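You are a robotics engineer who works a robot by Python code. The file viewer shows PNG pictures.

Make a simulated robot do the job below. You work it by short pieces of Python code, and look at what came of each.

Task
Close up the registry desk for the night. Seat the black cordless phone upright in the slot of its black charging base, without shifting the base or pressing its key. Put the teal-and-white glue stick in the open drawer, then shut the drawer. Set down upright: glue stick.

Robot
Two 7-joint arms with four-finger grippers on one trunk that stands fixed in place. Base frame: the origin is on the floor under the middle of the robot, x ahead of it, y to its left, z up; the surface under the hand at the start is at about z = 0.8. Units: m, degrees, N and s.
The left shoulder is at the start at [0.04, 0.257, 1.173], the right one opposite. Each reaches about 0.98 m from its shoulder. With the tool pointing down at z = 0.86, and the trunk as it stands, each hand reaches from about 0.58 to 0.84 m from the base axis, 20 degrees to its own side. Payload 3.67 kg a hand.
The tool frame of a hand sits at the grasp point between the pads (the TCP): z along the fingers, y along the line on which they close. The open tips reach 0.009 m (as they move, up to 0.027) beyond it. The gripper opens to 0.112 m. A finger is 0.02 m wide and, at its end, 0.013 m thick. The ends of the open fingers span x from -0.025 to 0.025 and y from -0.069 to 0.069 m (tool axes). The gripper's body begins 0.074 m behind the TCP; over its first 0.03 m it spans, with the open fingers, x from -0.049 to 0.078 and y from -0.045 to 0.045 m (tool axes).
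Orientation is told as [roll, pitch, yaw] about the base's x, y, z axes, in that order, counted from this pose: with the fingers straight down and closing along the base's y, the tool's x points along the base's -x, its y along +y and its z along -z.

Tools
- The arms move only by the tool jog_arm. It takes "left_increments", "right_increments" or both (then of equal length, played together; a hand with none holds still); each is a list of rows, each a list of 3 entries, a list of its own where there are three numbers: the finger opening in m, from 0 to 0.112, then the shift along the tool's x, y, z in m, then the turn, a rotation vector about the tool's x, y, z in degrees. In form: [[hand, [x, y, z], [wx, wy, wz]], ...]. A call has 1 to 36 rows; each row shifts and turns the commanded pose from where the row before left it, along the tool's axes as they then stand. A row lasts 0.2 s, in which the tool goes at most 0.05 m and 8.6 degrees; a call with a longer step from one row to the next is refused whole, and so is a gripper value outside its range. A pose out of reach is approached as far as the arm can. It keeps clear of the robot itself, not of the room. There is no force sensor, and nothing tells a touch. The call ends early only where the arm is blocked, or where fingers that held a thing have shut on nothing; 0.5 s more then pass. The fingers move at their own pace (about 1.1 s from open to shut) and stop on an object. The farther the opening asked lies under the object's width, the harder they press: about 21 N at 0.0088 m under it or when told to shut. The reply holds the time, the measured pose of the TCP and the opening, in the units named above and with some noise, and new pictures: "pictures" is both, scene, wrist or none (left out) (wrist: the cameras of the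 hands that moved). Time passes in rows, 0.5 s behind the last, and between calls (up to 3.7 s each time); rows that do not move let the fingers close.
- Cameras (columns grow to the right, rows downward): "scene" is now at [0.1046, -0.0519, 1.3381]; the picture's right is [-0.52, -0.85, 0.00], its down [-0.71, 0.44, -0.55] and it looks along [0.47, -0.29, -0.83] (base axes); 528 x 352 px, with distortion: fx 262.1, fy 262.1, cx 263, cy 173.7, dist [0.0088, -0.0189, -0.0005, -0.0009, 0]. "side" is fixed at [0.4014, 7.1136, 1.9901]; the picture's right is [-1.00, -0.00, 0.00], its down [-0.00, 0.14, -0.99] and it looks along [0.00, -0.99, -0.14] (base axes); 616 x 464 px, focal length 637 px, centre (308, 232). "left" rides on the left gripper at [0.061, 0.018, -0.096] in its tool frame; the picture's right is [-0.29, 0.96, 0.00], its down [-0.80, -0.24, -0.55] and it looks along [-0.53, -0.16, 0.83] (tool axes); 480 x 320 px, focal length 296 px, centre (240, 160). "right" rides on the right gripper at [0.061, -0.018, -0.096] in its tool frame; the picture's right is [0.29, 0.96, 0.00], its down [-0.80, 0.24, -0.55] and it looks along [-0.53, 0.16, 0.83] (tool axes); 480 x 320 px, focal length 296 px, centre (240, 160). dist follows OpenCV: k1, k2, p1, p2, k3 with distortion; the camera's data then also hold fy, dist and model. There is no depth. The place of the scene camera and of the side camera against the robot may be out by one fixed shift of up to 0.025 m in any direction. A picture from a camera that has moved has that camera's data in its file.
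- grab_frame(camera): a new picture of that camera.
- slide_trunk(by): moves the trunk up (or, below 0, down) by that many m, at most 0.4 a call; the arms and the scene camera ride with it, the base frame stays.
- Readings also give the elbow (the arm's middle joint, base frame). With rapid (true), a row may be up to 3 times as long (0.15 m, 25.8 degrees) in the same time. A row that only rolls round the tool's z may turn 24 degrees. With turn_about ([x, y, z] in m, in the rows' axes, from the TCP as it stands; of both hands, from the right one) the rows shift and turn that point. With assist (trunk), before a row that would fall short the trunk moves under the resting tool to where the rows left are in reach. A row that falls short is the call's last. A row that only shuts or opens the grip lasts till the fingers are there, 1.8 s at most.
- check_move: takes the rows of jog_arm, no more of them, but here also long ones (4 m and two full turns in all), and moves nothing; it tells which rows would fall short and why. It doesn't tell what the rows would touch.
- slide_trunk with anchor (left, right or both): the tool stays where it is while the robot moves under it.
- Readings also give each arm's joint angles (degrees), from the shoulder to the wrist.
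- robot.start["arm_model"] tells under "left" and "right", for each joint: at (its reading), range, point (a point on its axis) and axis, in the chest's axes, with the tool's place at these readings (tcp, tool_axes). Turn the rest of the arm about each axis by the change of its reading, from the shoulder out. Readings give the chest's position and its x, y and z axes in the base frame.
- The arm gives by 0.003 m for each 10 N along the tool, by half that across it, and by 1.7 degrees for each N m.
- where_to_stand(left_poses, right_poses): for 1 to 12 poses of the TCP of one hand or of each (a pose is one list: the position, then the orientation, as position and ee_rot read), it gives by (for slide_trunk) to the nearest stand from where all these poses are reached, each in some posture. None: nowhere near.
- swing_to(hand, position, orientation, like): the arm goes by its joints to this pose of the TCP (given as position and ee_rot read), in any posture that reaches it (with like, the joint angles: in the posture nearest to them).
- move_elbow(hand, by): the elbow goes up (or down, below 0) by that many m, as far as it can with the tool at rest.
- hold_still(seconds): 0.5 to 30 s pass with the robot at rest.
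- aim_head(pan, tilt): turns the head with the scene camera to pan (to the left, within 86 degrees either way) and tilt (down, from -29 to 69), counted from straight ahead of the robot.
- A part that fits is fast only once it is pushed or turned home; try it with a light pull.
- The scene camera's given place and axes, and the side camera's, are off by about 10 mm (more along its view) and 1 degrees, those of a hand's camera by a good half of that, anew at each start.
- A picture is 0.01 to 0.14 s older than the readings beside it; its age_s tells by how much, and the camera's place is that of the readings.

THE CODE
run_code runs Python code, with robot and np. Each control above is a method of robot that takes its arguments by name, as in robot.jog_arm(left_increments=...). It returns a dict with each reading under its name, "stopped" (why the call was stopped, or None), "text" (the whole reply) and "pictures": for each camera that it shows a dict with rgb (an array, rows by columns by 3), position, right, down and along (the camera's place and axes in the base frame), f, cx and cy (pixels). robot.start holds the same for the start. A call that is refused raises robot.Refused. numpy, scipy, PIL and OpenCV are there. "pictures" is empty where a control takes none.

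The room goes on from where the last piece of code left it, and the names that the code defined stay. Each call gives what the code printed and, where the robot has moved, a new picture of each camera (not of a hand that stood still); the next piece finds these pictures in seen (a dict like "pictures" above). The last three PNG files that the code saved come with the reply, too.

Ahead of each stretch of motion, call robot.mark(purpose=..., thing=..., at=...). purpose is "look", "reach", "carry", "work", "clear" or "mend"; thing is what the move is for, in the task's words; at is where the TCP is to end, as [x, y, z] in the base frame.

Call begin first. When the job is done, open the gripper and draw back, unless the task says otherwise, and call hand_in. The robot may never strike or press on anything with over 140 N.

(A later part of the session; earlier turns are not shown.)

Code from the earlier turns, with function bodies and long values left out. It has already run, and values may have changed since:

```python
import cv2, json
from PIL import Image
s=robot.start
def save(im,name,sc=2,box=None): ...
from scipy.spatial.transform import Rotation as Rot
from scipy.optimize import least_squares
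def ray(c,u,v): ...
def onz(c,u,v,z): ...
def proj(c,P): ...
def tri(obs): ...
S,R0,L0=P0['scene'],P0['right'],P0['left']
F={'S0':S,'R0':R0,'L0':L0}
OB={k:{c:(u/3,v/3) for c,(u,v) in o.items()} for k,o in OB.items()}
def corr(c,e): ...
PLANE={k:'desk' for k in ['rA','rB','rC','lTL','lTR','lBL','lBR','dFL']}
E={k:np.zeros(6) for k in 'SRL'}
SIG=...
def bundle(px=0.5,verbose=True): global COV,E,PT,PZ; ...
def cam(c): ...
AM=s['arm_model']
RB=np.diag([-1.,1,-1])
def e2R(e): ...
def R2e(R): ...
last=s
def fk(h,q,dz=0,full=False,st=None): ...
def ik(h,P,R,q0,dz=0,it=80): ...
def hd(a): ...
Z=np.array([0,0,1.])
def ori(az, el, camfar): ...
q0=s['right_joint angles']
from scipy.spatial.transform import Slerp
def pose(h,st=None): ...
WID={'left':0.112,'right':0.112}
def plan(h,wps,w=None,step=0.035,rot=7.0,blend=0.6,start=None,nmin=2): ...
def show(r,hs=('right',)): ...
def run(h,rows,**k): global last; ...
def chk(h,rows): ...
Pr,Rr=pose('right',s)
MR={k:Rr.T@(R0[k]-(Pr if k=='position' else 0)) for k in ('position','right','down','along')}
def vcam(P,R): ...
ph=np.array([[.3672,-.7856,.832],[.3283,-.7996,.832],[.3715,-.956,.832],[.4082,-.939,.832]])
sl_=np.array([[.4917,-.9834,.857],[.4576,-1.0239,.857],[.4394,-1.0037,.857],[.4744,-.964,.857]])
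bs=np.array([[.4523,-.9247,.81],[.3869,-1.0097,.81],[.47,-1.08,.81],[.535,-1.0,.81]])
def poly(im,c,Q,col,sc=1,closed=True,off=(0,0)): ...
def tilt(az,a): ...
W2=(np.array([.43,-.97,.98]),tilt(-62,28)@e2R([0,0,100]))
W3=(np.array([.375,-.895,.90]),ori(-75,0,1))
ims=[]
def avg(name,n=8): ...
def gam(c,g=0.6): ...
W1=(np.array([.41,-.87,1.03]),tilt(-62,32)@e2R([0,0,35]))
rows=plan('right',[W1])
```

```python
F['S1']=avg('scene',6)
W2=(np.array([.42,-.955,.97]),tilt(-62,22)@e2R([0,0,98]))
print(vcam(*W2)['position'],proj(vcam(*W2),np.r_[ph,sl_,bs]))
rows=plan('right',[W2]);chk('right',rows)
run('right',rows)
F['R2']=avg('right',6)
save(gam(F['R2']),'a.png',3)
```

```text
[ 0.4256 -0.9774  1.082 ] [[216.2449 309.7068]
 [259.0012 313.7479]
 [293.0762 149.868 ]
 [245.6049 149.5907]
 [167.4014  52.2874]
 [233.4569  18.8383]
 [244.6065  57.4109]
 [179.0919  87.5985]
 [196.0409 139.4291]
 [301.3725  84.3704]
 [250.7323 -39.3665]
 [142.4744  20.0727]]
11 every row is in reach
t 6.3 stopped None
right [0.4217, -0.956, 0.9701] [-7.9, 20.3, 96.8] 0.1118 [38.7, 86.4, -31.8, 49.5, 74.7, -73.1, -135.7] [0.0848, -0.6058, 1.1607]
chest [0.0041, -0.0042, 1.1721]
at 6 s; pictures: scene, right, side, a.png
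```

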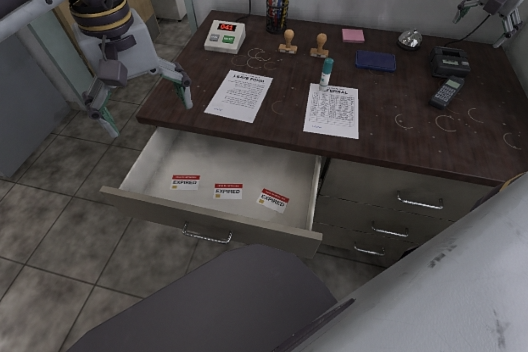

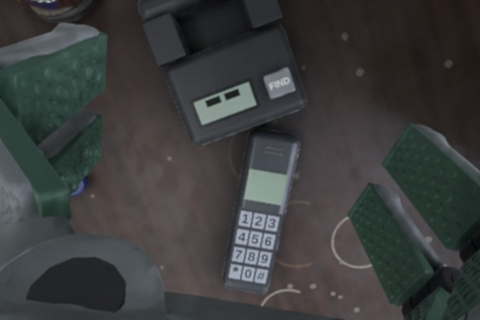

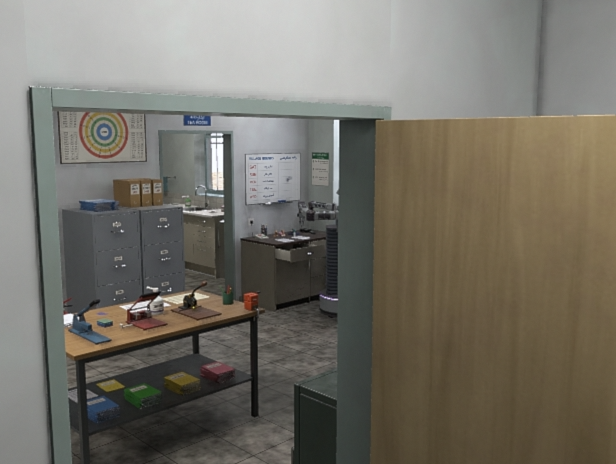

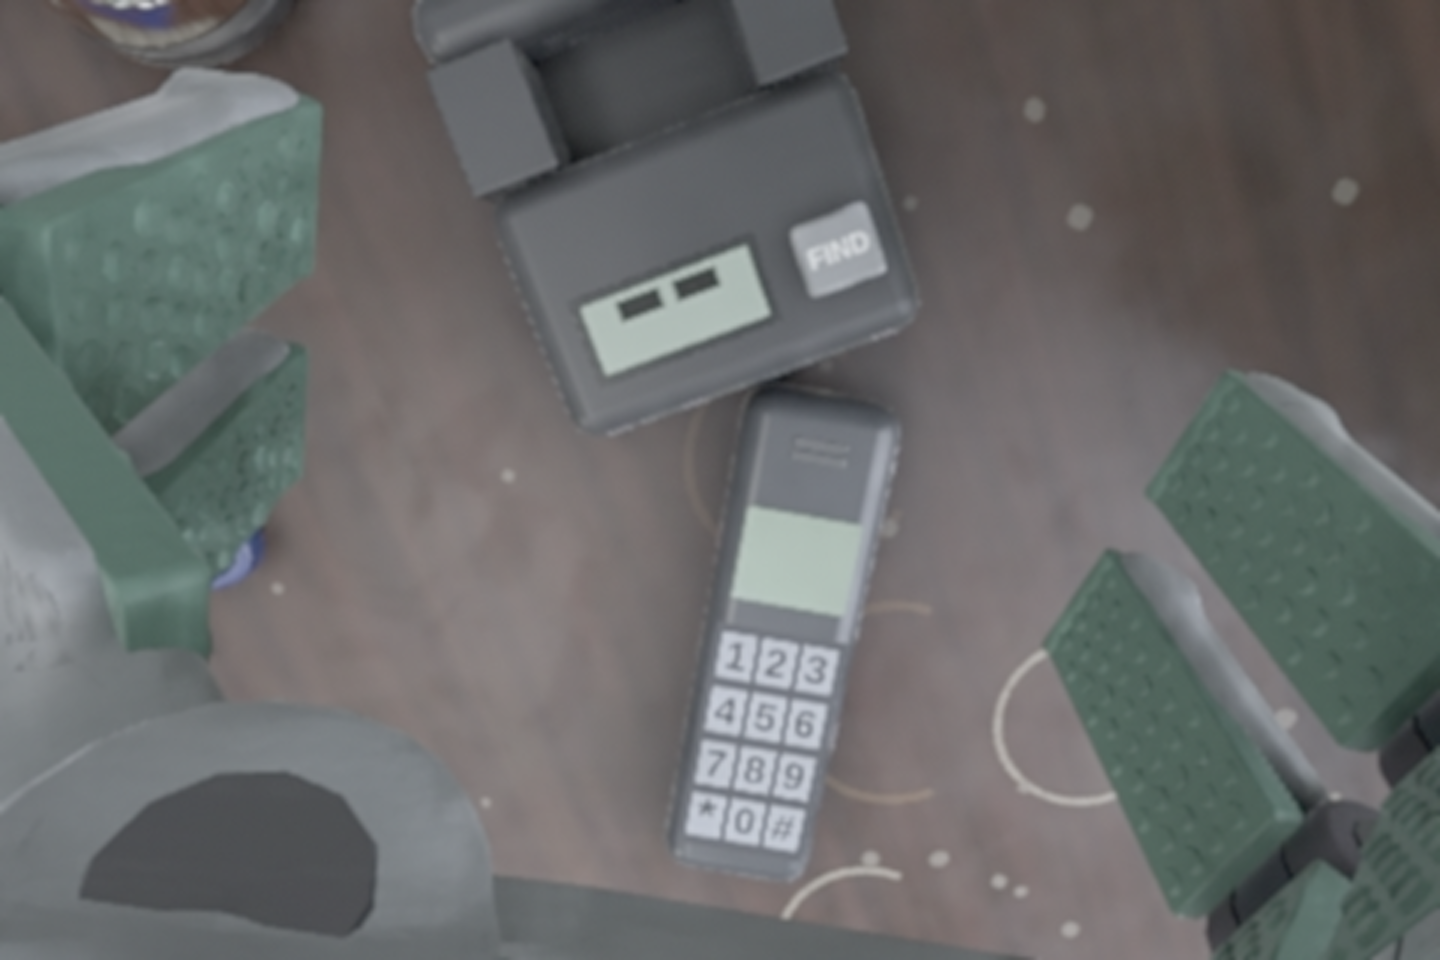

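```python
def zoom(c,box,sc,name,lo=None,hi=None,g=0.7,polys=()):
    im=np.array(c.get('rgbf',c['rgb']),float)[box[1]:box[3],box[0]:box[2]]
    lo=np.percentile(im,0.5) if lo is None else lo;hi=np.percentile(im,99.5) if hi is None else hi
    im=cv2.resize(im,None,fx=sc,fy=sc,interpolation=cv2.INTER_CUBIC)
    im=np.ascontiguousarray((255*np.clip((im-lo)/(hi-lo),0,1)**g).astype(np.uint8))
    for Q,col in polys: poly(im,c,np.array(Q),col,sc,True,np.array(box[:2]))
    Image.fromarray(im).save(name)
zoom(F['R2'],(130,0,320,150),7,'a.png',hi=100)
zoom(F['R1'],(170,0,330,90),8,'b.png',hi=100)
zoom(F['R1'],(295,0,475,140),7,'c.png')
```

```text
at 6 s; pictures: a.png, b.png, c.png
```

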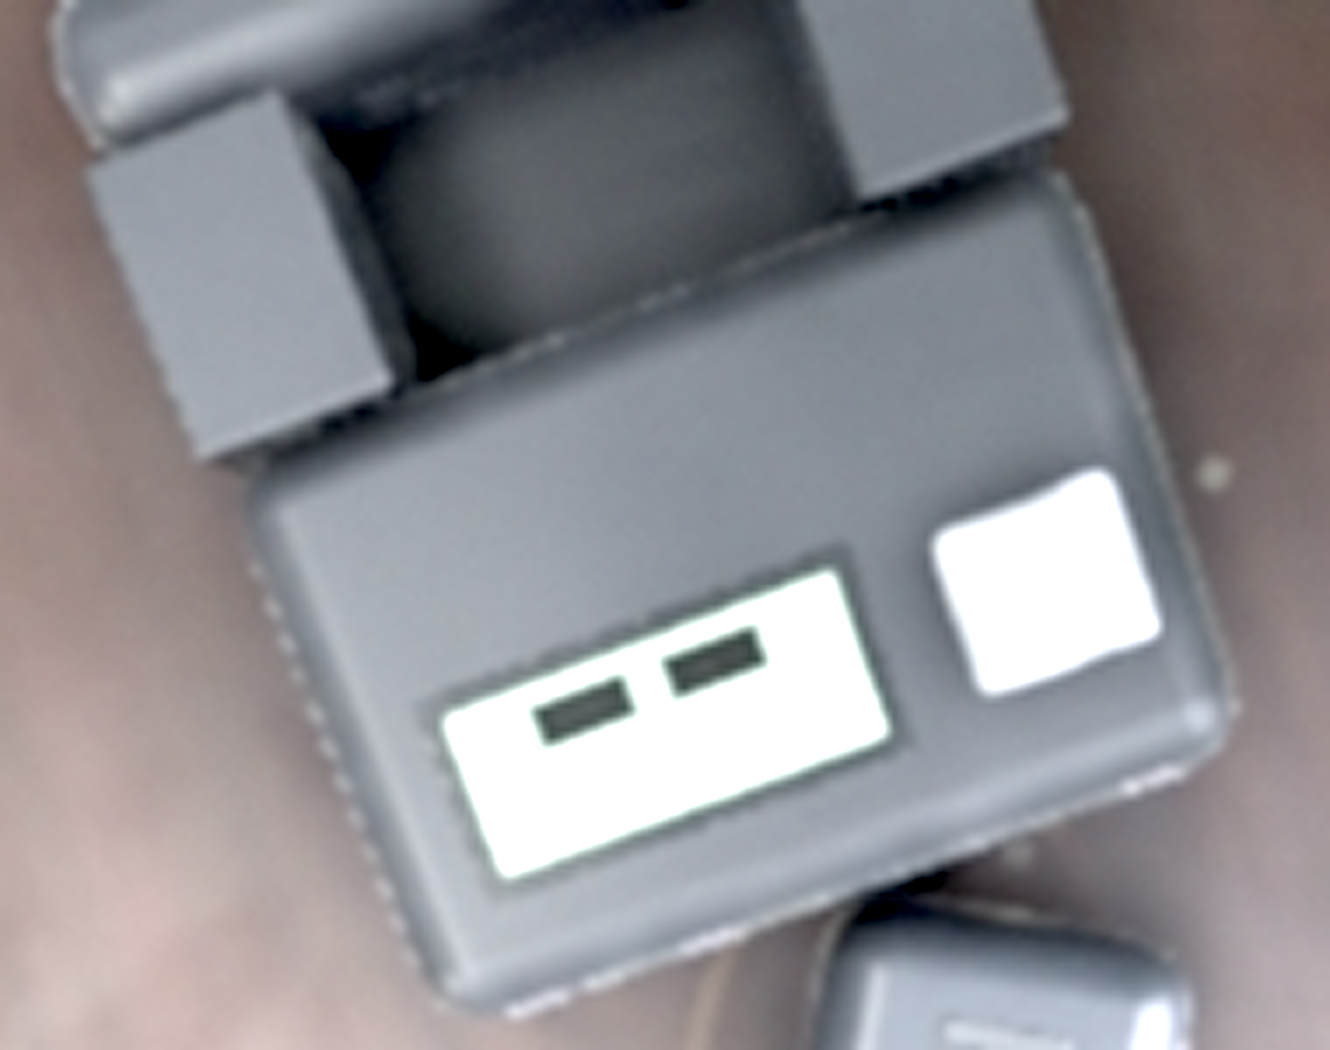

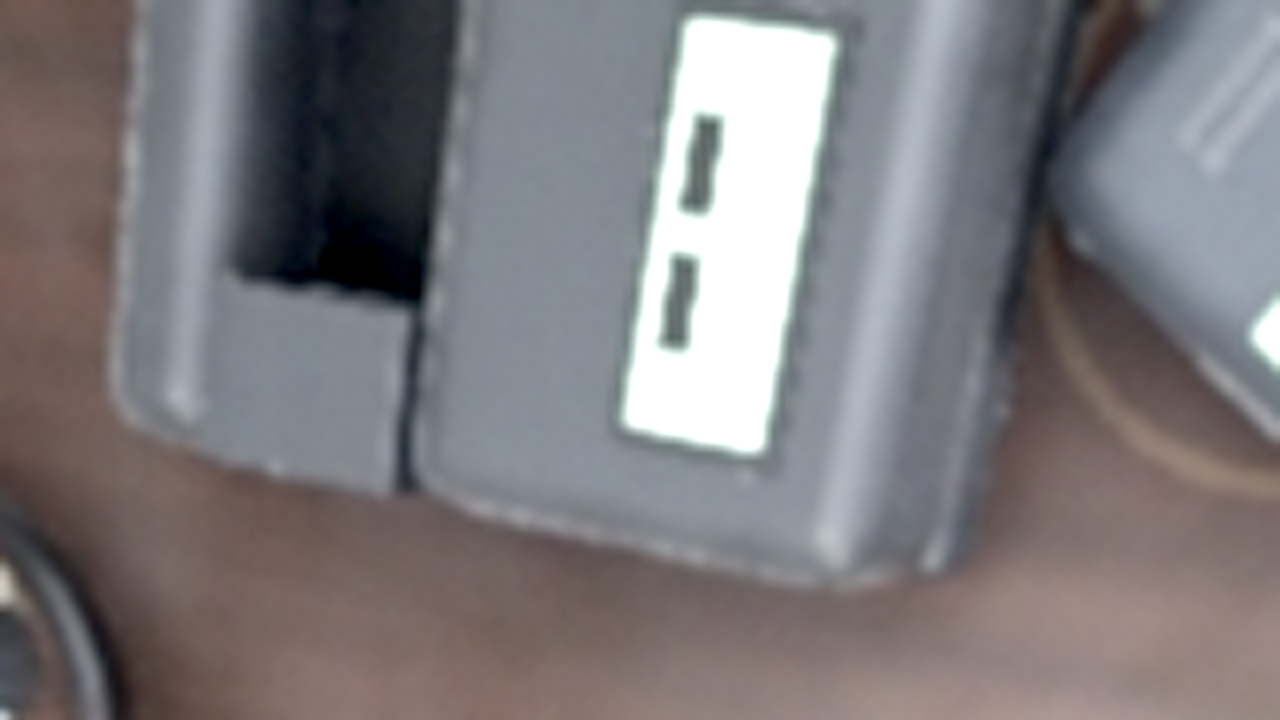

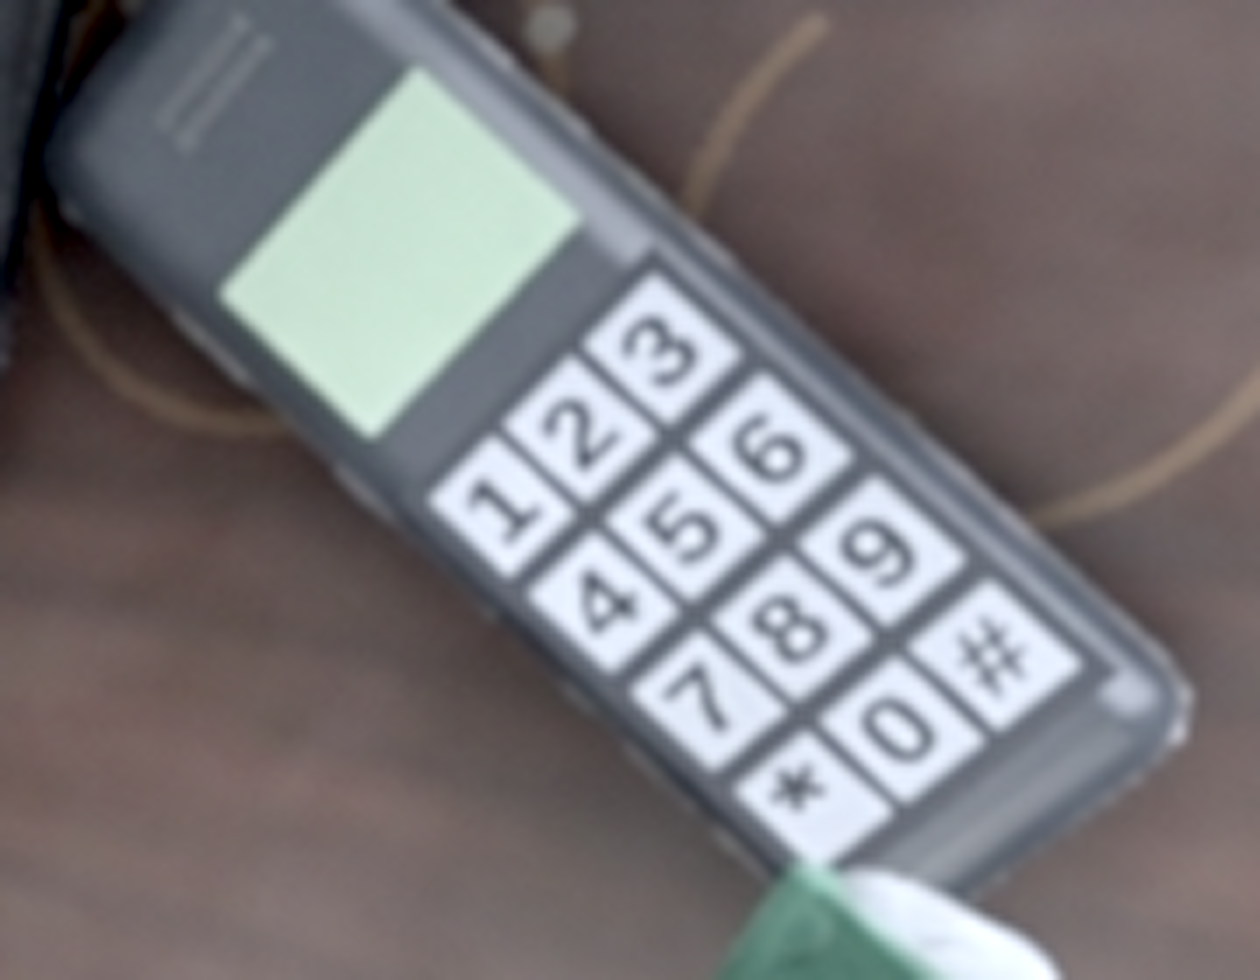

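```python
zoom(F['R2'],(200,115,360,315),6,'a.png')
zoom(F['S1'],(330,20,528,160),8,'b.png',hi=170)
```

```text
at 6 s; pictures: a.png, b.png
```

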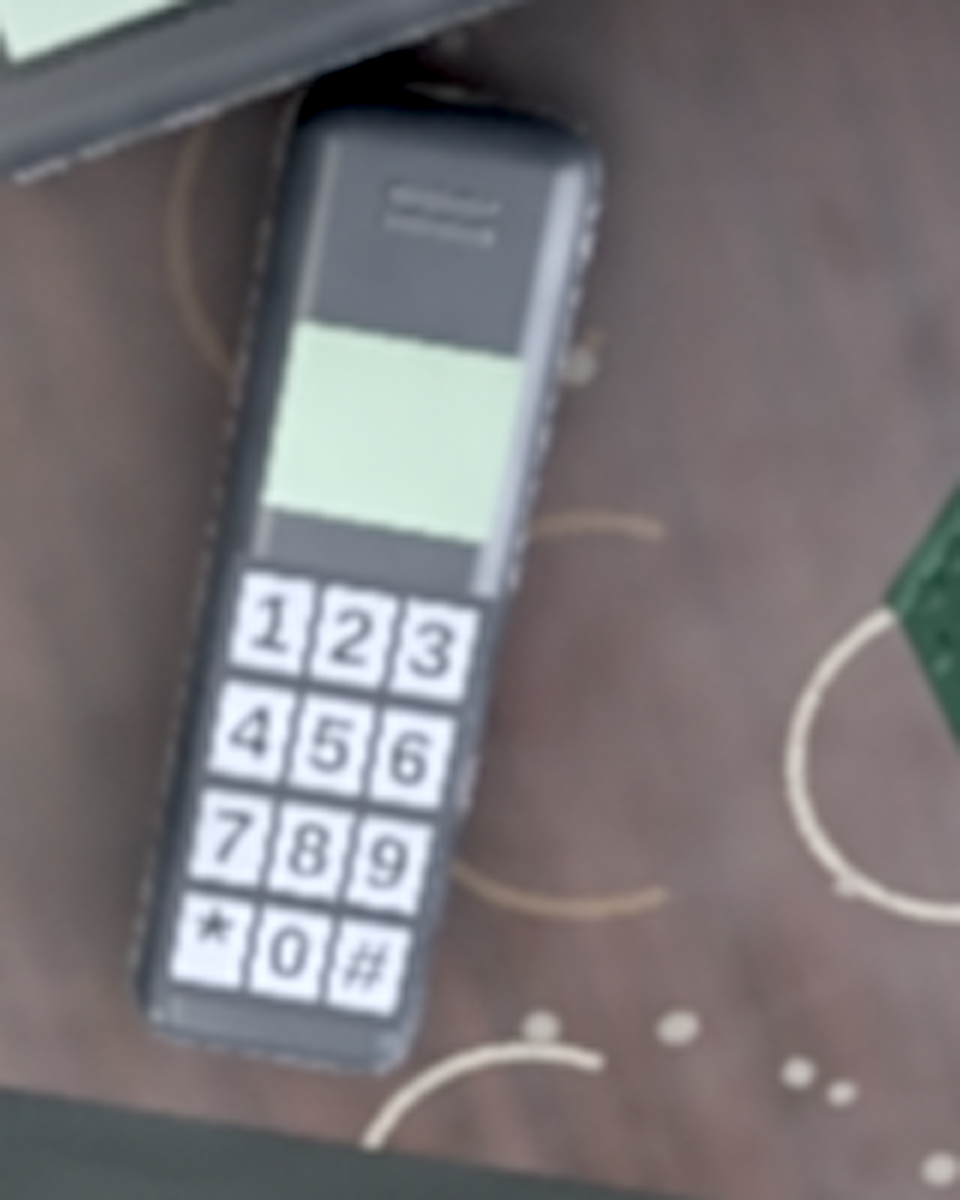

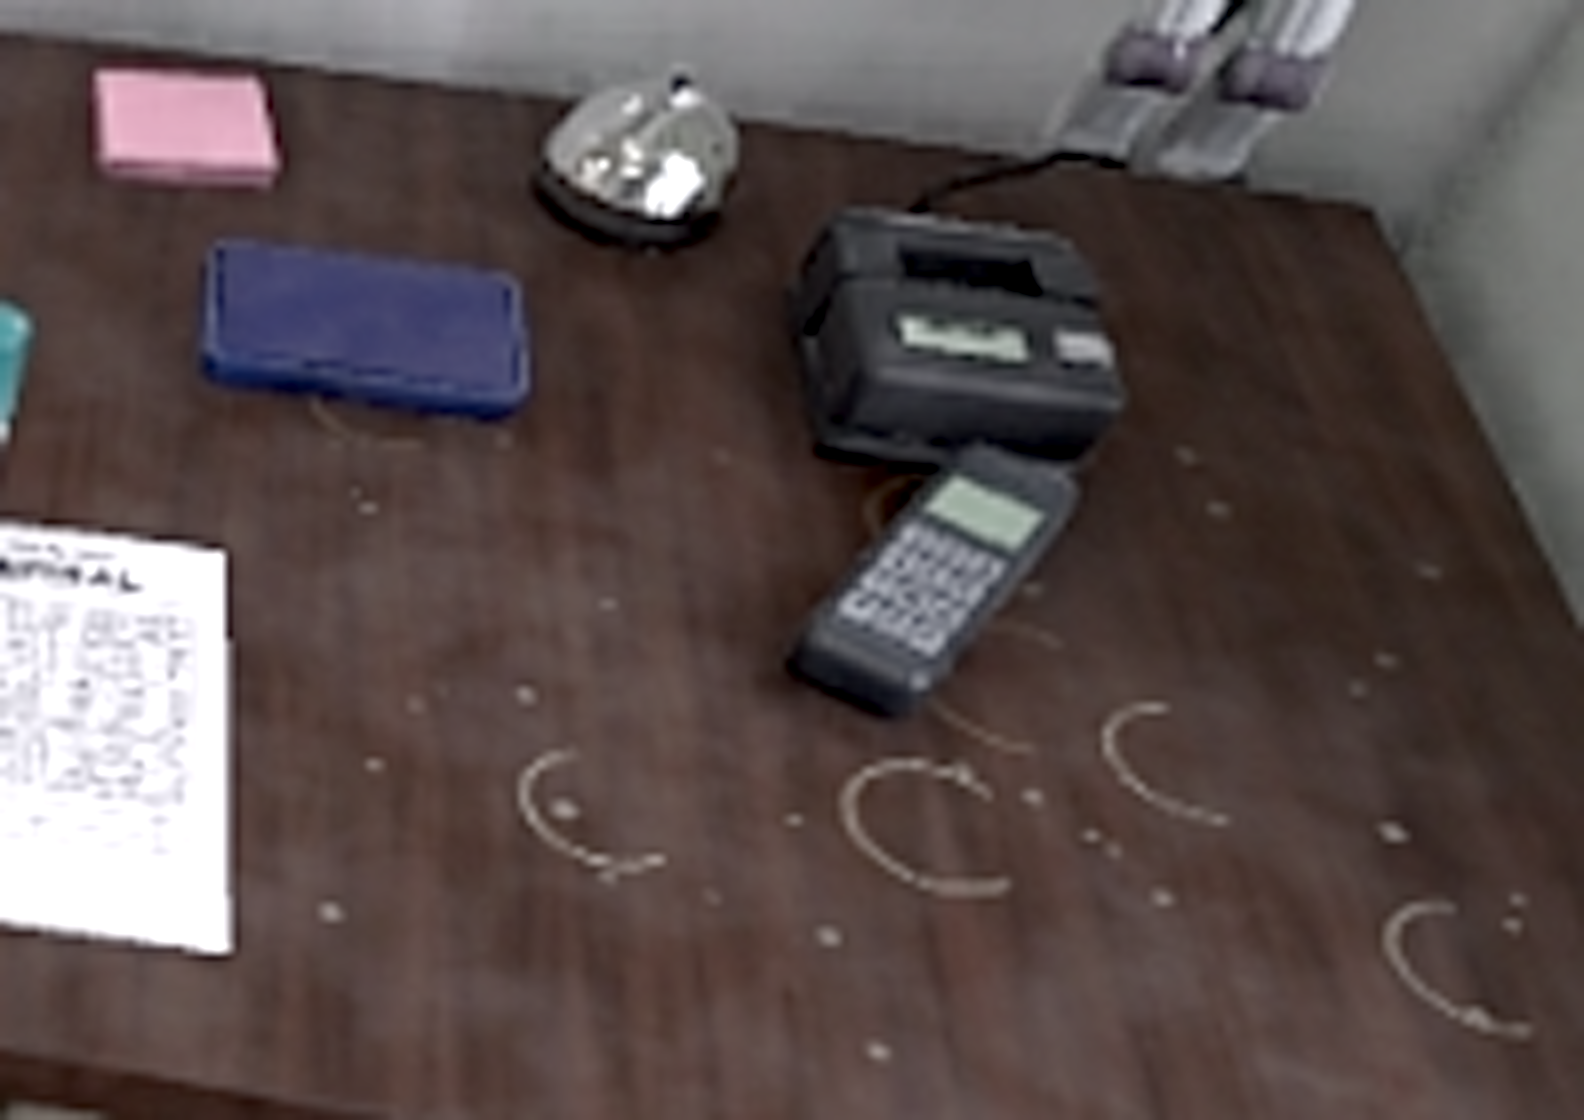

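```python
def add(fr,off,sc,plane=None,**pts):
    for k,(u,v) in pts.items():
        OB.setdefault(k,{})[fr]=(off[0]+u/sc,off[1]+v/sc)
        if plane: PLANE[k]=plane
add('R2',(130,0),7,'bdisp',bdBL=(440,715),bdBR=(834,568),bdFR=(892,735),bdFL=(504,882),da1=(584,711),da2=(715,661))
add('R1',(170,0),8,bdBL=(620,428),bdBR=(686,16),bdFR=(838,33),bdFL=(764,457),da1=(679,301),da2=(702,163))
add('R2',(130,0),7,'btop',LIB=(274,93),LIF=(392,380),LOF=(202,458),LOB=(88,177),RIF=(866,197),ROF=(1070,120))
add('R1',(170,0),8,LIB=(228,272),LIF=(416,305),LOF=(394,496))
add('R1',(295,0),7,'face',pTL=(218,295),pTR=(417,64),pBR=(582,216),pBL=(371,441),k1=(425,502),k3=(652,272),kh=(1085,663),ks=(817,868))
add('R2',(200,115),6,pTL=(298,319),pTR=(523,361),pBR=(487,544),pBL=(265,504),k1=(246,572),k3=(480,609),kh=(394,1015),ks=(168,980))
add('R1',(0,0),3,'desk',d1=(867,313),d2=(1103,525),d4=(1251,668),d5=(942,685),rB=(1003,828))
add('R1',(295,0),7,'desk',d3=(550,27),re=(822,18))
add('R2',(0,0),3,'desk',d1=(507,475),d2=(277,588),d6=(1034,109),d7=(1079,217),d8=(1345,191))
add('R2',(200,115),6,'desk',d3=(579,364),d9=(678,1027),d10=(798,1073),d11=(941,1169),re=(662,530))
add('S1',(330,20),8,d1=(723,457),d2=(607,603),d4=(526,694),d5=(368,508),d6=(1186,455),d7=(1218,509),d8=(1429,571),d9=(1033,797),d10=(1091,835),d11=(1162,898),rB=(226,550))
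add('R1',(0,0),3,'pink',n1=(394,547),n2=(502,577),n3=(504,703),n4=(403,664))
add('S1',(330,20),8,n4=(95,70),n1=(260,76),n2=(279,167),n3=(103,163))
OB['lTR'].pop('L0',None)
bundle()
```

```text
cost 489.3087222026924 {'bdisp': np.float64(0.8555602144634232), 'btop': np.float64(0.8513933312920435), 'desk': np.float64(0.8078919076481346), 'face': np.float64(0.8347167051024479), 'floor': np.float64(0.6451903426993068), 'pink': np.float64(0.8163746944859595)} [0.003  0.0034 0.0029 0.0026 0.0039 0.0032]
S [ 0.0155 -0.0162  0.0178] [ 0.7669 -0.1699 -0.0215] [0.0034 0.0039 0.0032] [0.2146 0.1935 0.096 ]
R [-0.0071  0.0057  0.0007] [0.3341 0.2521 0.1849] [0.0013 0.0017 0.0013] [0.1796 0.226  0.1265]
L [-0.0024  0.0004  0.0019] [-0.3668 -0.1147  0.3552] [0.0033 0.0031 0.0021] [0.306  0.3651 0.2064]
rA [ 0.6361 -0.5699  0.8079] [0.0011 0.0013 0.0029] {'S0': [-0.1, -0.2], 'R0': [0.0, -0.1]}
rB [ 0.5355 -0.6781  0.8079] [0.0007 0.0009 0.003 ] {'S0': [0.1, 0.4], 'R0': [-0.1, -0.1], 'R1': [-0.3, 0.2], 'S1': [0.0, 0.3]}
rC [ 0.4824 -0.4287  0.8079] [0.001  0.0016 0.0029] {'S0': [-0.2, 0.0], 'R0': [-0.1, -0.1]}
lTL [ 0.8289 -0.3862  0.8079] [0.002  0.0022 0.0029] {'S0': [0.1, 0.0], 'R0': [0.0, -0.1], 'L0': [0.1, 0.1]}
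lTR [ 0.7187 -0.484   0.8078] [0.0015 0.0017 0.0029] {'S0': [0.5, 0.1], 'R0': [0.1, 0.3]}
lBL [ 0.69   -0.2291  0.8079] [0.0019 0.0025 0.0029] {'S0': [-0.5, 0.4], 'L0': [-0.2, 0.2]}
lBR [ 0.5805 -0.3276  0.8079] [0.0012 0.0022 0.0029] {'S0': [0.1, 0.2], 'R0': [-0.0, 0.1]}
dFL [ 0.7757 -0.0598  0.8079] [0.0026 0.0033 0.0029] {'S0': [-0.2, -0.1], 'L0': [-0.1, -0.1]}
c1 [ 0.6145 -0.0646  0.6452] [0.0022 0.0035 0.0039] {'S0': [0.4, -0.3], 'L0': [0.2, -0.1]}
c2 [ 0.5172 -0.1629  0.6452] [0.0017 0.0029 0.0039] {'S0': [0.4, 0.1], 'L0': [0.1, 0.0], 'R0': [0.1, 0.1]}
c3 [ 0.4342 -0.2648  0.6452] [0.0016 0.0024 0.0039] {'S0': [-0.2, -0.5], 'L0': [0.2, -0.1], 'R0': [-0.1, -0.3]}
gtop [ 0.5933 -0.5869  0.902 ] [0.0018 0.001  0.0034] {'S0': [0.4, 0.5], 'R0': [0.0, 0.3]}
drFL [0.5995 0.0564 0.7606] [0.0036 0.0043 0.0062] {'S0': [-0.3, -0.0], 'L0': [-0.2, -0.0]}
bdBL [ 0.4671 -0.9509  0.8556] [0.0005 0.0013 0.003 ] {'R2': [-0.3, -0.0], 'R1': [0.3, -0.3]}
bdBR [ 0.4352 -0.9827  0.8556] [0.0005 0.0015 0.003 ] {'R2': [-0.2, -0.1], 'R1': [0.2, -0.1]}
bdFR [ 0.4218 -0.9696  0.8555] [0.0006 0.0014 0.003 ] {'R2': [0.1, 0.1], 'R1': [-0.2, -0.0]}
bdFL [ 0.4535 -0.9373  0.8555] [0.0005 0.0012 0.003 ] {'R2': [-0.2, 0.2], 'R1': [-0.1, -0.3]}
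da1 [ 0.453  -0.958   0.8556] [0.0005 0.0013 0.003 ] {'R2': [0.0, -0.1], 'R1': [0.1, 0.0]}
da2 [ 0.4424 -0.9687  0.8556] [0.0005 0.0014 0.003 ] {'R2': [0.0, -0.0], 'R1': [-0.0, 0.1]}
LIB [ 0.5077 -1.0018  0.8514] [0.0008 0.0017 0.0034] {'R2': [0.7, -0.0], 'R1': [-0.5, 1.1]}
LIF [ 0.4857 -0.9809  0.8514] [0.0006 0.0015 0.0034] {'R2': [0.5, -0.2], 'R1': [-0.2, 0.8]}
LOF [ 0.5015 -0.9646  0.8514] [0.0007 0.0014 0.0034] {'R2': [-0.1, 0.0], 'R1': [0.1, -0.2]}
LOB [ 0.5228 -0.9858  0.8514] [0.0009 0.0015 0.0035] {'R2': [-0.0, -0.0]}
RIF [ 0.4481 -1.0182  0.8514] [0.0005 0.0018 0.0035] {'R2': [-0.0, -0.0]}
ROF [ 0.4322 -1.0338  0.8514] [0.0006 0.002  0.0035] {'R2': [-0.0, -0.0]}
pTL [ 0.4039 -0.9187  0.8346] [0.0007 0.0012 0.0026] {'R1': [-0.1, -0.3], 'R2': [-0.2, 0.2]}
pTR [ 0.3716 -0.9272  0.8346] [0.0009 0.0012 0.0026] {'R1': [-0.3, 0.3], 'R2': [0.5, 0.1]}
pBR [ 0.3642 -0.9003  0.8348] [0.0009 0.0012 0.0026] {'R1': [0.0, 0.2], 'R2': [0.1, -0.1]}
pBL [ 0.3965 -0.8916  0.8347] [0.0008 0.0011 0.0026] {'R1': [0.1, -0.4], 'R2': [-0.4, 0.1]}
k1 [ 0.3946 -0.881   0.8347] [0.0008 0.0011 0.0026] {'R1': [0.1, -0.2], 'R2': [-0.3, -0.0]}
k3 [ 0.3608 -0.8904  0.8346] [0.0009 0.0011 0.0026] {'R1': [-0.1, -0.3], 'R2': [-0.2, 0.2]}
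kh [ 0.3429 -0.8251  0.8348] [0.001  0.0011 0.0026] {'R1': [0.1, -0.1], 'R2': [-0.2, -0.0]}
ks [ 0.3769 -0.816   0.8349] [0.0009 0.0011 0.0026] {'R1': [0.1, 0.4], 'R2': [0.3, -0.4]}
d1 [ 0.4743 -0.8898  0.8081] [0.0006 0.001  0.0029] {'R1': [0.5, 0.2], 'R2': [-0.1, -0.4], 'S1': [0.1, 0.1]}
d2 [ 0.5268 -0.8212  0.8076] [0.0009 0.0011 0.0029] {'R1': [-84.9, -0.4], 'R2': [0.8, 1.5], 'S1': [-12.8, -19.8]}
d4 [ 0.419  -0.7164  0.8078] [0.0009 0.0011 0.0029] {'R1': [0.0, 0.0], 'S1': [0.1, -0.2]}
d5 [ 0.5263 -0.7445  0.8079] [0.0009 0.001  0.0029] {'R1': [-0.0, 0.0], 'S1': [0.1, -0.0]}
d3 [ 0.3577 -0.9261  0.8081] [0.0009 0.0013 0.0029] {'R1': [0.4, -0.0], 'R2': [-0.3, -0.3]}
re [ 0.3329 -0.9072  0.8081] [0.0011 0.0012 0.0029] {'R1': [0.3, 0.0], 'R2': [-0.2, -0.4]}
d6 [ 0.3768 -1.0546  0.8079] [0.0009 0.002  0.0029] {'R2': [-0.1, -0.0], 'S1': [0.2, 0.2]}
d7 [ 0.3501 -1.0339  0.8079] [0.0011 0.0019 0.0029] {'R2': [0.0, -0.0], 'S1': [-0.1, 0.0]}
d8 [ 0.2836 -1.073   0.8079] [0.0016 0.0022 0.0029] {'R2': [0.0, -0.0], 'S1': [-0.0, 0.0]}
d9 [ 0.2881 -0.8286  0.8078] [0.0015 0.0011 0.0029] {'R2': [0.0, 0.0], 'S1': [0.0, -0.1]}
d10 [ 0.2654 -0.8297  0.8079] [0.0016 0.0012 0.0029] {'R2': [-0.0, 0.0], 'S1': [0.1, -0.0]}
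d11 [ 0.234  -0.8239  0.8079] [0.0018 0.0012 0.0029] {'R2': [-0.0, -0.0], 'S1': [0.1, 0.0]}
n1 [ 0.7786 -0.9212  0.8165] [0.0022 0.0014 0.0033] {'R1': [-0.1, -0.2], 'S1': [-0.4, 0.4]}
n2 [ 0.7147 -0.8753  0.8163] [0.0018 0.0012 0.0033] {'R1': [-0.2, 0.2], 'S1': [0.3, 0.4]}
n3 [ 0.7644 -0.8148  0.8162] [0.002  0.0012 0.0033] {'R1': [0.1, 0.1], 'S1': [0.3, -0.7]}
n4 [ 0.8263 -0.8614  0.8164] [0.0024 0.0013 0.0033] {'R1': [0.1, -0.1], 'S1': [-0.2, -0.1]}
at 6 s; pictures: none, as the robot has not moved
```

```python
OB['d2'].pop('R2')
bundle(verbose=False)
def rect(c,O,ex,ey,rx,ry,res=0.0002,hi=100,g=1.0,grid=0.01):
    xs=np.arange(rx[0],rx[1],res)+res/2;ys=np.arange(ry[1],ry[0],-res)-res/2
    X,Y=np.meshgrid(xs,ys);P=O+X.reshape(-1,1)*ex+Y.reshape(-1,1)*ey
    uv=(proj(c,P)-0.5).reshape(*X.shape,2).astype(np.float32)
    im=cv2.remap(np.array(c.get('rgbf',c['rgb']),np.float32),uv[...,0],uv[...,1],cv2.INTER_CUBIC)
    im=(255*np.clip(im/hi,0,1)**g).astype(np.uint8)
    if grid:
        for a in np.arange(np.ceil(rx[0]/grid),rx[1]/grid):
            for b in np.arange(np.ceil(ry[0]/grid),ry[1]/grid):
                cv2.circle(im,(int(round((a*grid-rx[0])/res)),int(round((ry[1]-b*grid)/res))),1,(255,0,0) if a==0 or b==0 else (255,255,0),-1)
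    return im
bx=(PT['bdBR']+PT['bdFR']+2*PT['ROF']-PT['bdBL']-PT['bdFL']-2*PT['LOF']);bx[2]=0;bx/=np.linalg.norm(bx);by=np.cross(Z,bx)
print('base az',np.degrees(np.arctan2(by[1],by[0])))
SC=(PT['LIF']+PT['RIF'])/2+by*((PT['LIB']-PT['LIF'])@by)/2
print(SC)
for k in ['LIB','LIF','LOF','LOB','RIF','ROF','bdBL','bdBR','bdFL','bdFR']: print(k,np.array([bx,by,Z])@(PT[k]-SC))
py=(PT['pTL']+PT['pTR']-PT['kh']-PT['ks']);py[2]=0;py/=np.linalg.norm(py);px_=np.cross(py,Z)
PC=(PT['k1']+PT['k3'])/2
print('phone az',np.degrees(np.arctan2(py[1],py[0])),PC)
for k in ['pTL','pTR','pBR','pBL','k1','k3','kh','ks']: print(k,np.array([px_,py,Z])@(PT[k]-PC))
for c in ('R1','R2','S1'): print(c,np.array([bx,by,Z])@(cam(c)['position']-SC),np.array([px_,py,Z])@(cam(c)['position']-PC))
save(np.hstack([rect(cam(c),SC,bx,by,(-.06,.06),(-.09,.05)) for c in ('R1','R2','S1')]),'a.png',1)
save(np.hstack([rect(cam(c),PC,px_,py,(-.05,.05),(-.1,.09),hi=150) for c in ('R1','R2','S1')]),'b.png',1)
```

```text
cost 24.4208013303222 {'bdisp': np.float64(0.8525366598361527), 'btop': np.float64(0.8476462678670862), 'desk': np.float64(0.8064487718803666), 'face': np.float64(0.8323825679650463), 'floor': np.float64(0.644512296021513), 'pink': np.float64(0.8149967213771305)} [0.003  0.0034 0.0029 0.0026 0.004  0.0032]
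S [ 0.0127 -0.0147  0.0158] [ 0.7102 -0.0755  0.0316] [0.0035 0.004  0.0032] [0.2174 0.194  0.0966]
R [-0.0069  0.0051  0.0002] [0.3218 0.3946 0.2665] [0.0014 0.0017 0.0013] [0.1786 0.2414 0.1327]
L [-0.001  -0.0003  0.0009] [-0.2846 -0.0089  0.3771] [0.0032 0.0031 0.0021] [0.3026 0.3585 0.207 ]
base az -44.95906190597515
[ 0.4779 -1.012   0.8477]
LIB [-0.0277  0.0155 -0.0001]
LIF [-0.0269 -0.0153  0.    ]
LOF [-0.0499 -0.0156 -0.    ]
LOB [-0.0501  0.0149 -0.    ]
RIF [ 0.0269 -0.0155 -0.    ]
ROF [ 0.0496 -0.0158 -0.    ]
bdBL [-0.0351 -0.0503  0.0049]
bdBR [ 0.0106 -0.0504  0.0049]
bdFL [-0.0351 -0.0697  0.0048]
bdFR [ 0.0107 -0.0694  0.0048]
phone az -74.82044014973542 [ 0.3766 -0.8857  0.8324]
pTL [-0.0168  0.0391 -0.0001]
pTR [ 0.0169  0.0388 -0.0001]
pBR [0.017  0.0107 0.0001]
pBL [-0.0168  0.0107 -0.    ]
k1 [-0.0177 -0.0001  0.    ]
k3 [ 0.0177  0.0001 -0.    ]
kh [ 0.0178 -0.0682  0.0001]
ks [-0.0177 -0.0681  0.0002]
R1 [-0.0137 -0.1916  0.2828] [ 0.0189 -0.0246  0.2981]
R2 [ 0.0024 -0.062   0.2352] [-0.0317  0.0958  0.2505]
S1 [-0.4073 -0.9192  0.4853] [ 0.0398 -0.8516  0.5006]
at 6 s; pictures: a.png, b.png
```

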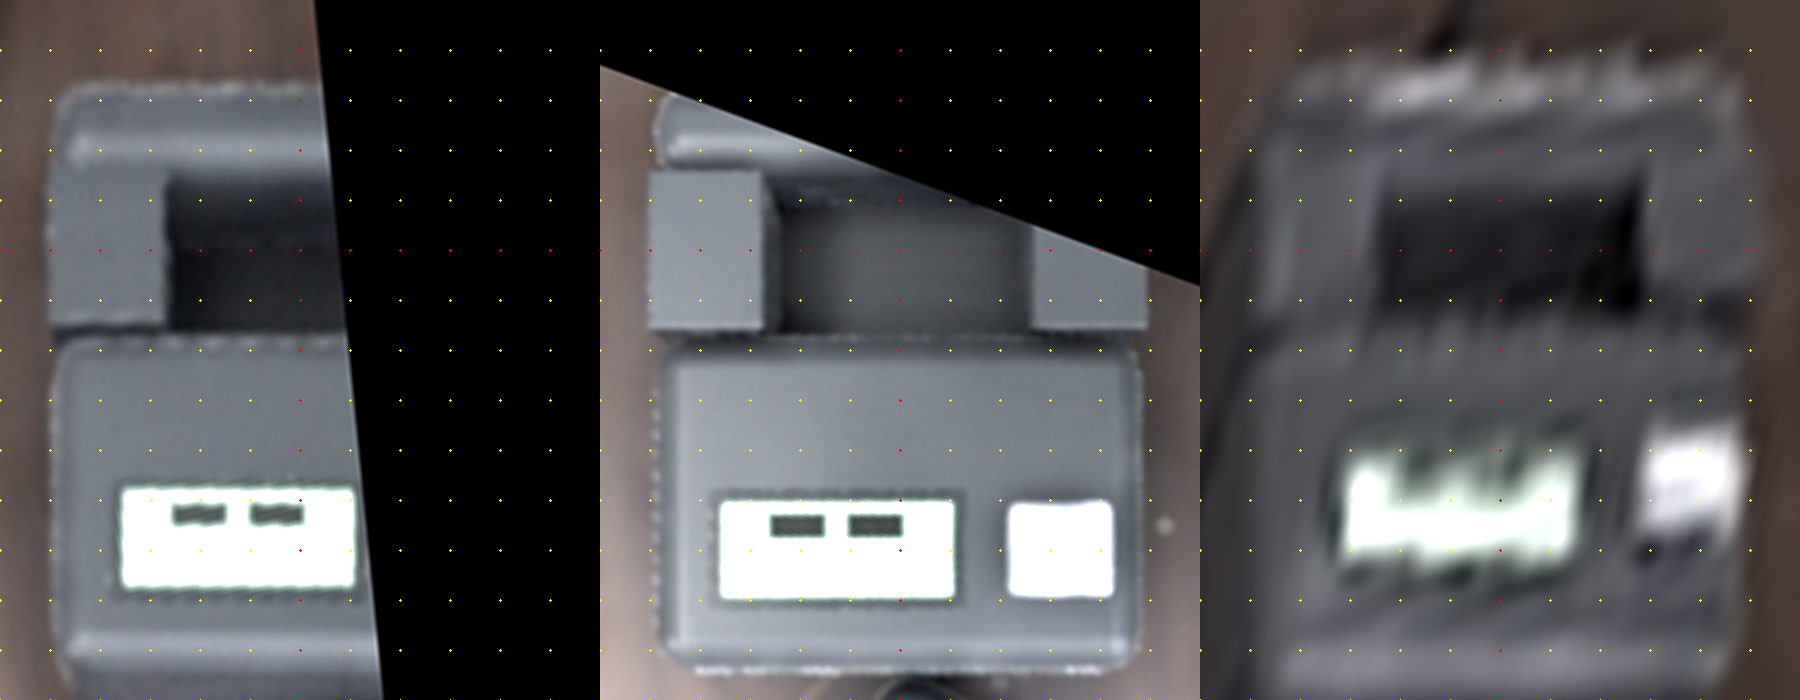

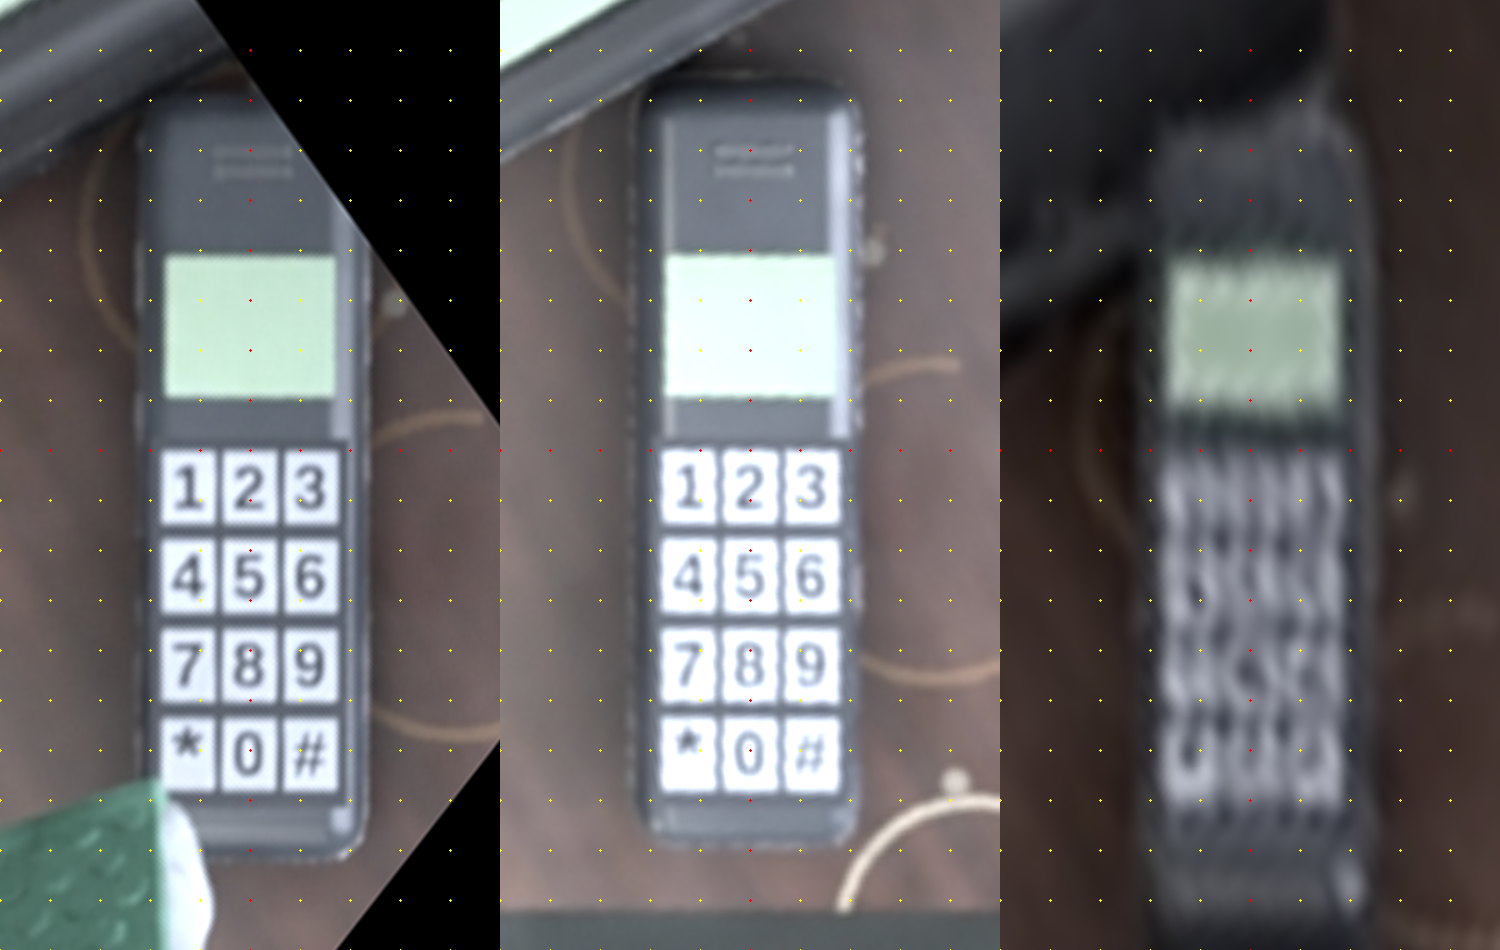

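```python
FT={'R':np.array([(319,103),(313,272),(306,347),(302,474),(1228,372),(1146,491),(1108,550),(1043,643)])/3,
    'L':np.array([(224,401),(308,519),(346,573),(411,663),(1129,133),(1136,296),(1140,368),(1145,492)])/3}
Pl,Rl=pose('left',s)
ML={k:Rl.T@(L0[k]-(Pl if k=='position' else 0)) for k in ('position','right','down','along')}
print(MR,ML)
P_,R_=pose('right');print({k:R_.T@(F['R2'][k]-(P_ if k=='position' else 0)) for k in MR})
MC={'R':dict(MR,f=296.3,cx=240,cy=160),'L':dict(ML,f=296.3,cx=240,cy=160)}
def tips(g): return np.array([[x,y*g[2],g[3]] for y in (-1,1) for x in (g[0],g[1],-g[1],-g[0])])
G0=np.array([.0245,.0055,.056,.009]);GS=np.array([.0007,.001,.0005,.001])
def f(x):
    return np.concatenate([((proj(corr(MC[k],x[6*i:6*i+6]),tips(x[12:]))-FT[k])/0.7).ravel() for i,k in enumerate('RL')]+[x[:6]/SIG['R'],x[6:12]/SIG['R'],(x[12:]-G0)/GS])
o=least_squares(f,np.r_[np.zeros(12),G0],x_scale=.01);print(o.x[:3],np.degrees(o.x[3:6]),o.x[6:9],np.degrees(o.x[9:12]),o.x[12:],o.fun)
print(proj(corr(MC['R'],E['R']),tips(G0))-FT['R'])
r=[robot.grab_frame(camera='right') for _ in range(4)]
print(r[0]['text'])
for a in r: print(a['pictures']['right']['position'],a.get('right_position'),a.get('right_ee_rot'))
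```

```text
{'position': array([ 0.0609, -0.0162, -0.0954]), 'right': array([ 0.2885,  0.9575, -0.0001]), 'down': array([-0.7979,  0.2402, -0.5529]), 'along': array([-0.5293,  0.1595,  0.8332])} {'position': array([ 0.0586,  0.0161, -0.0961]), 'right': array([-0.2858,  0.9583,  0.0005]), 'down': array([-0.7976, -0.2376, -0.5544]), 'along': array([-0.5312, -0.1589,  0.8322])}
{'position': array([ 0.0593, -0.0173, -0.0958]), 'right': array([ 0.2888,  0.9574, -0.0027]), 'down': array([-0.7988,  0.2395, -0.5519]), 'along': array([-0.5277,  0.1615,  0.8339])}
[-0.0059  0.0022  0.0046] [-0.0062 -0.0137  0.2402] [ 0.0035 -0.0037  0.003 ] [-0.2228  0.1067  0.4405] [0.0246 0.0051 0.0561 0.0088] [-0.0858  0.1085 -0.8302 -0.1755  0.88    0.25    0.0971 -0.3835  0.1681
 -0.3132 -0.1602  0.8853 -0.2189 -0.5318  0.0954  0.207   0.7503 -0.0358
 -0.0687 -0.2368 -0.1092 -0.1509 -0.604   0.5157 -0.0177 -0.3757  0.1388
 -0.1114 -0.1936  0.6946  0.0287 -0.2564 -1.4657  0.5548  0.765  -0.0113
 -0.025   0.4367  0.8838 -0.9314  0.5013 -0.4051  0.194   0.8009  0.1972
 -0.3744  0.1583 -0.2283]
[[ 7.0835 -0.8651]
 [ 5.748  -4.5299]
 [ 6.4128 -3.1836]
 [ 5.225  -5.7069]
 [-7.1681 -4.2675]
 [-5.0875 -5.5493]
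 [-5.3272 -5.598 ]
 [-3.5208 -6.4098]]
taken
[ 0.4282 -0.9773  1.0819] None None
[ 0.4282 -0.9773  1.0819] None None
[ 0.4282 -0.9773  1.0819] None None
[ 0.4282 -0.9773  1.0819] None None
at 6 s; pictures: none, as the robot has not moved
```

```python
def nom(sg):
    r=np.array([.2877*sg,.9577,0]);r/=np.linalg.norm(r);a=np.array([-.5297,.1591*sg,.8331]);a-=r*(a@r);a/=np.linalg.norm(a)
    return dict(position=np.array([.061,-.018*sg,-.096]),right=r,down=np.cross(a,r),along=a,f=296.3,cx=240,cy=160)
MC={'R':nom(1),'L':nom(-1)};MR={k:MC['R'][k] for k in MR}
def tcpc(c,k='R'):
    A=np.stack([c[a] for a in ('right','down','along')],1);B=np.stack([MC[k][a] for a in ('right','down','along')],1)
    R=Rot.from_matrix(A@B.T).as_matrix();return c['position']-R@MC[k]['position'],R
for c in ('R0','R1','R2'): p,r=tcpc(F[c]);print(c,p,R2e(r))
p,r=tcpc(L0,'L');print(p,R2e(r))
p,r=tcpc(F['R1'])
for w,d,rv in rows: p=p+r@d;r=r@Rot.from_rotvec(rv,degrees=True).as_matrix()
print('pred R2',p,R2e(r))
def bundle(px=0.4,verbose=True):
    global E,PT,PZ,COV,FE
    names=[k for k in OB if len(OB[k])>1 or k in PLANE]; pls=sorted(set(PLANE.values()));frs=sorted({c for k in names for c in OB[k]})
    X0=[]
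    for k in names:
        o=OB[k]
        if len(o)>1: X0.append(tri([(corr(F[c],E[c[0]]),*uv) for c,uv in o.items()])[0])
        else:
            (c,uv),=o.items(); X0.append(onz(corr(F[c],E[c[0]]),*uv,PZ.get(PLANE[k],.8)))
    n0=18+len(pls);n1=n0+4;n2=n1+6*len(frs)
    x0=np.concatenate([E['S'],E['R'],E['L'],[PZ.get(p,.8) for p in pls],G0,np.zeros(6*len(frs)),np.ravel(X0)])
    idx={c:[i for i,k in enumerate(names) if c in OB[k]] for c in frs};UV={c:np.array([OB[names[i]][c] for i in idx[c]]) for c in frs}
    pi=[i for i,k in enumerate(names) if k in PLANE];pj=[18+pls.index(PLANE[names[i]]) for i in pi]
    def res(x):
        e={'S':x[:6],'R':x[6:12],'L':x[12:18]};X=x[n2:].reshape(-1,3);fe=x[n1:n2].reshape(-1,6)
        r=[e[k]/SIG[k] for k in 'SRL']+[(x[n0:n1]-G0)/GS,(fe/([.0002]*3+[.0005]*3)).ravel(),(X[pi,2]-x[pj])/.0005]
        for k in 'RL': r.append(((proj(corr(MC[k],e[k]),tips(x[n0:n1]))-FT[k])/0.8).ravel())
        for c,d in zip(frs,fe): r.append(((proj(corr(F[c],e[c[0]]+d),X[idx[c]])-UV[c])/px).ravel())
        return np.concatenate(r)
    o=least_squares(res,x0,loss='soft_l1',f_scale=2,x_scale=0.01)
    x=o.x;E={'S':x[:6],'R':x[6:12],'L':x[12:18]};PZ=dict(zip(pls,x[18:n0].tolist()));PT=dict(zip(names,x[n2:].reshape(-1,3)));FE=dict(zip(frs,x[n1:n2].reshape(-1,6)))
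    COV=np.linalg.inv(o.jac.T@o.jac);sd=np.sqrt(np.diag(COV))
    print('cost',o.cost,{k:round(v,4) for k,v in PZ.items()},sd[18:n0],x[n0:n1])
    for i,k in enumerate('SRL'): print(k,E[k][:3],np.degrees(E[k][3:]),sd[6*i:6*i+3],np.degrees(sd[6*i+3:6*i+6]))
    for k,q in zip(names,sd[n2:].reshape(-1,3)):
        rr={c:np.round(proj(cam(c),PT[k])[0]-uv,1).tolist() for c,uv in OB[k].items()}
        if verbose is True or (verbose and k in verbose) or np.abs(list(rr.values())).max()>1: print(k,PT[k],q,rr)
def cam(c): return corr(F[c],E[c[0]]+FE.get(c,0))
for k in ['LIB','LIF','LOF','LOB','RIF','ROF']: PLANE[k]='bdisp'
OB['LIB'].pop('R1');OB['LIF'].pop('R1')
bundle(verbose=['LIB','LIF','LOF','RIF','k1','k3','gtop'])
```

```text
R0 [ 0.445  -0.542   1.0966] [0.1043 0.0164 0.0426]
R1 [ 0.4102 -0.8668  1.031 ] [-31.8987   3.7507  33.8122]
R2 [ 0.4206 -0.9549  0.9692] [-7.7591 20.431  96.8544]
[ 0.5023 -0.0837  1.0282] [ 0.0461 -0.0796  0.011 ]
pred R2 [ 0.4222 -0.9538  0.9681] [-8.1036 20.4952 96.4966]
cost 39.07736199532731 {'bdisp': 0.847, 'desk': 0.8008, 'face': 0.8271, 'floor': 0.6382, 'pink': 0.809} [0.0013 0.0014 0.0013 0.0018 0.0019] [0.0251 0.0052 0.0574 0.0084]
S [ 0.0107 -0.0103  0.0142] [ 0.6562 -0.0907  0.048 ] [0.0028 0.0024 0.0019] [0.1604 0.1567 0.0848]
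R [-0.0051  0.0038  0.0023] [0.5075 0.3552 0.2458] [0.0004 0.0006 0.0009] [0.1153 0.1304 0.0795]
L [ 0.0027 -0.0002  0.0015] [0.1156 0.0288 0.3468] [0.0005 0.0007 0.001 ] [0.1861 0.1929 0.1046]
gtop [ 0.5931 -0.5851  0.8961] [0.0015 0.0007 0.0023] {'S0': [0.4, 0.4], 'R0': [0.0, 0.2]}
LIB [ 0.5079 -1.0049  0.847 ] [0.0005 0.0006 0.0014] {'R2': [-0.0, 0.0]}
LIF [ 0.4855 -0.9837  0.847 ] [0.0005 0.0006 0.0014] {'R2': [-0.0, 0.0]}
LOF [ 0.501  -0.9673  0.8465] [0.0005 0.0006 0.0014] {'R2': [0.0, 0.5], 'R1': [-1.2, -0.2]}
RIF [ 0.4473 -1.0217  0.847 ] [0.0004 0.0007 0.0014] {'R2': [-0.0, 0.0]}
k1 [ 0.3928 -0.8822  0.8272] [0.0005 0.0005 0.0014] {'R1': [0.1, -0.2], 'R2': [-0.2, -0.0]}
k3 [ 0.3584 -0.8917  0.827 ] [0.0005 0.0005 0.0014] {'R1': [-0.0, -0.3], 'R2': [-0.3, 0.2]}
at 6 s; pictures: none, as the robot has not moved
```

```python
cs=[]
for i in range(3):
    r=robot.hold_still(seconds=0.5);last=r
    c=robot.grab_frame(camera='right')['pictures']['right'];cs.append(c)
    p,R=tcpc(c)
    print(r['right_position'],r['right_ee_rot'],p,R2e(R),r['right_joint angles'],r['chest position'],cv2.phaseCorrelate(F['R2']['rgbf'][:,130:330].mean(2),c['rgb'][:,130:330].mean(2)))
print(robot.check_move(right_increments=[[0.112,[0,0,0],[0,0,0]]]))
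```

```text
[0.422, -0.9563, 0.9696] [-7.8, 20.3, 96.7] [ 0.4202 -0.9553  0.9695] [-7.7254 20.3953 96.6756] [38.5, 86.6, -31.9, 49.9, 74.9, -73.1, -135.4] [0.0043, -0.0043, 1.172] ((1.1332722584276809, -0.6000844534182477), 0.8400902170956595)
[0.4218, -0.9567, 0.9694] [-7.8, 20.3, 96.7] [ 0.42   -0.9557  0.9693] [-7.735  20.3802 96.6591] [38.5, 86.6, -31.9, 49.8, 74.9, -73.1, -135.4] [0.0044, -0.0044, 1.172] ((0.6570761157841076, -0.28923063269894556), 0.8808789972046442)
[0.4218, -0.9567, 0.9694] [-7.8, 20.3, 96.7] [ 0.4199 -0.9557  0.9693] [-7.731  20.3844 96.6569] [38.5, 86.6, -31.9, 49.8, 74.9, -73.1, -135.4] [0.0044, -0.0044, 1.172] ((0.6066819755312025, -0.2423725949671507), 0.8969555752143774)
{'stopped': None, 'text': 'every row is in reach', 'every row is in reach': '', 'pictures': {}}
at 8 s; pictures: scene, side
```

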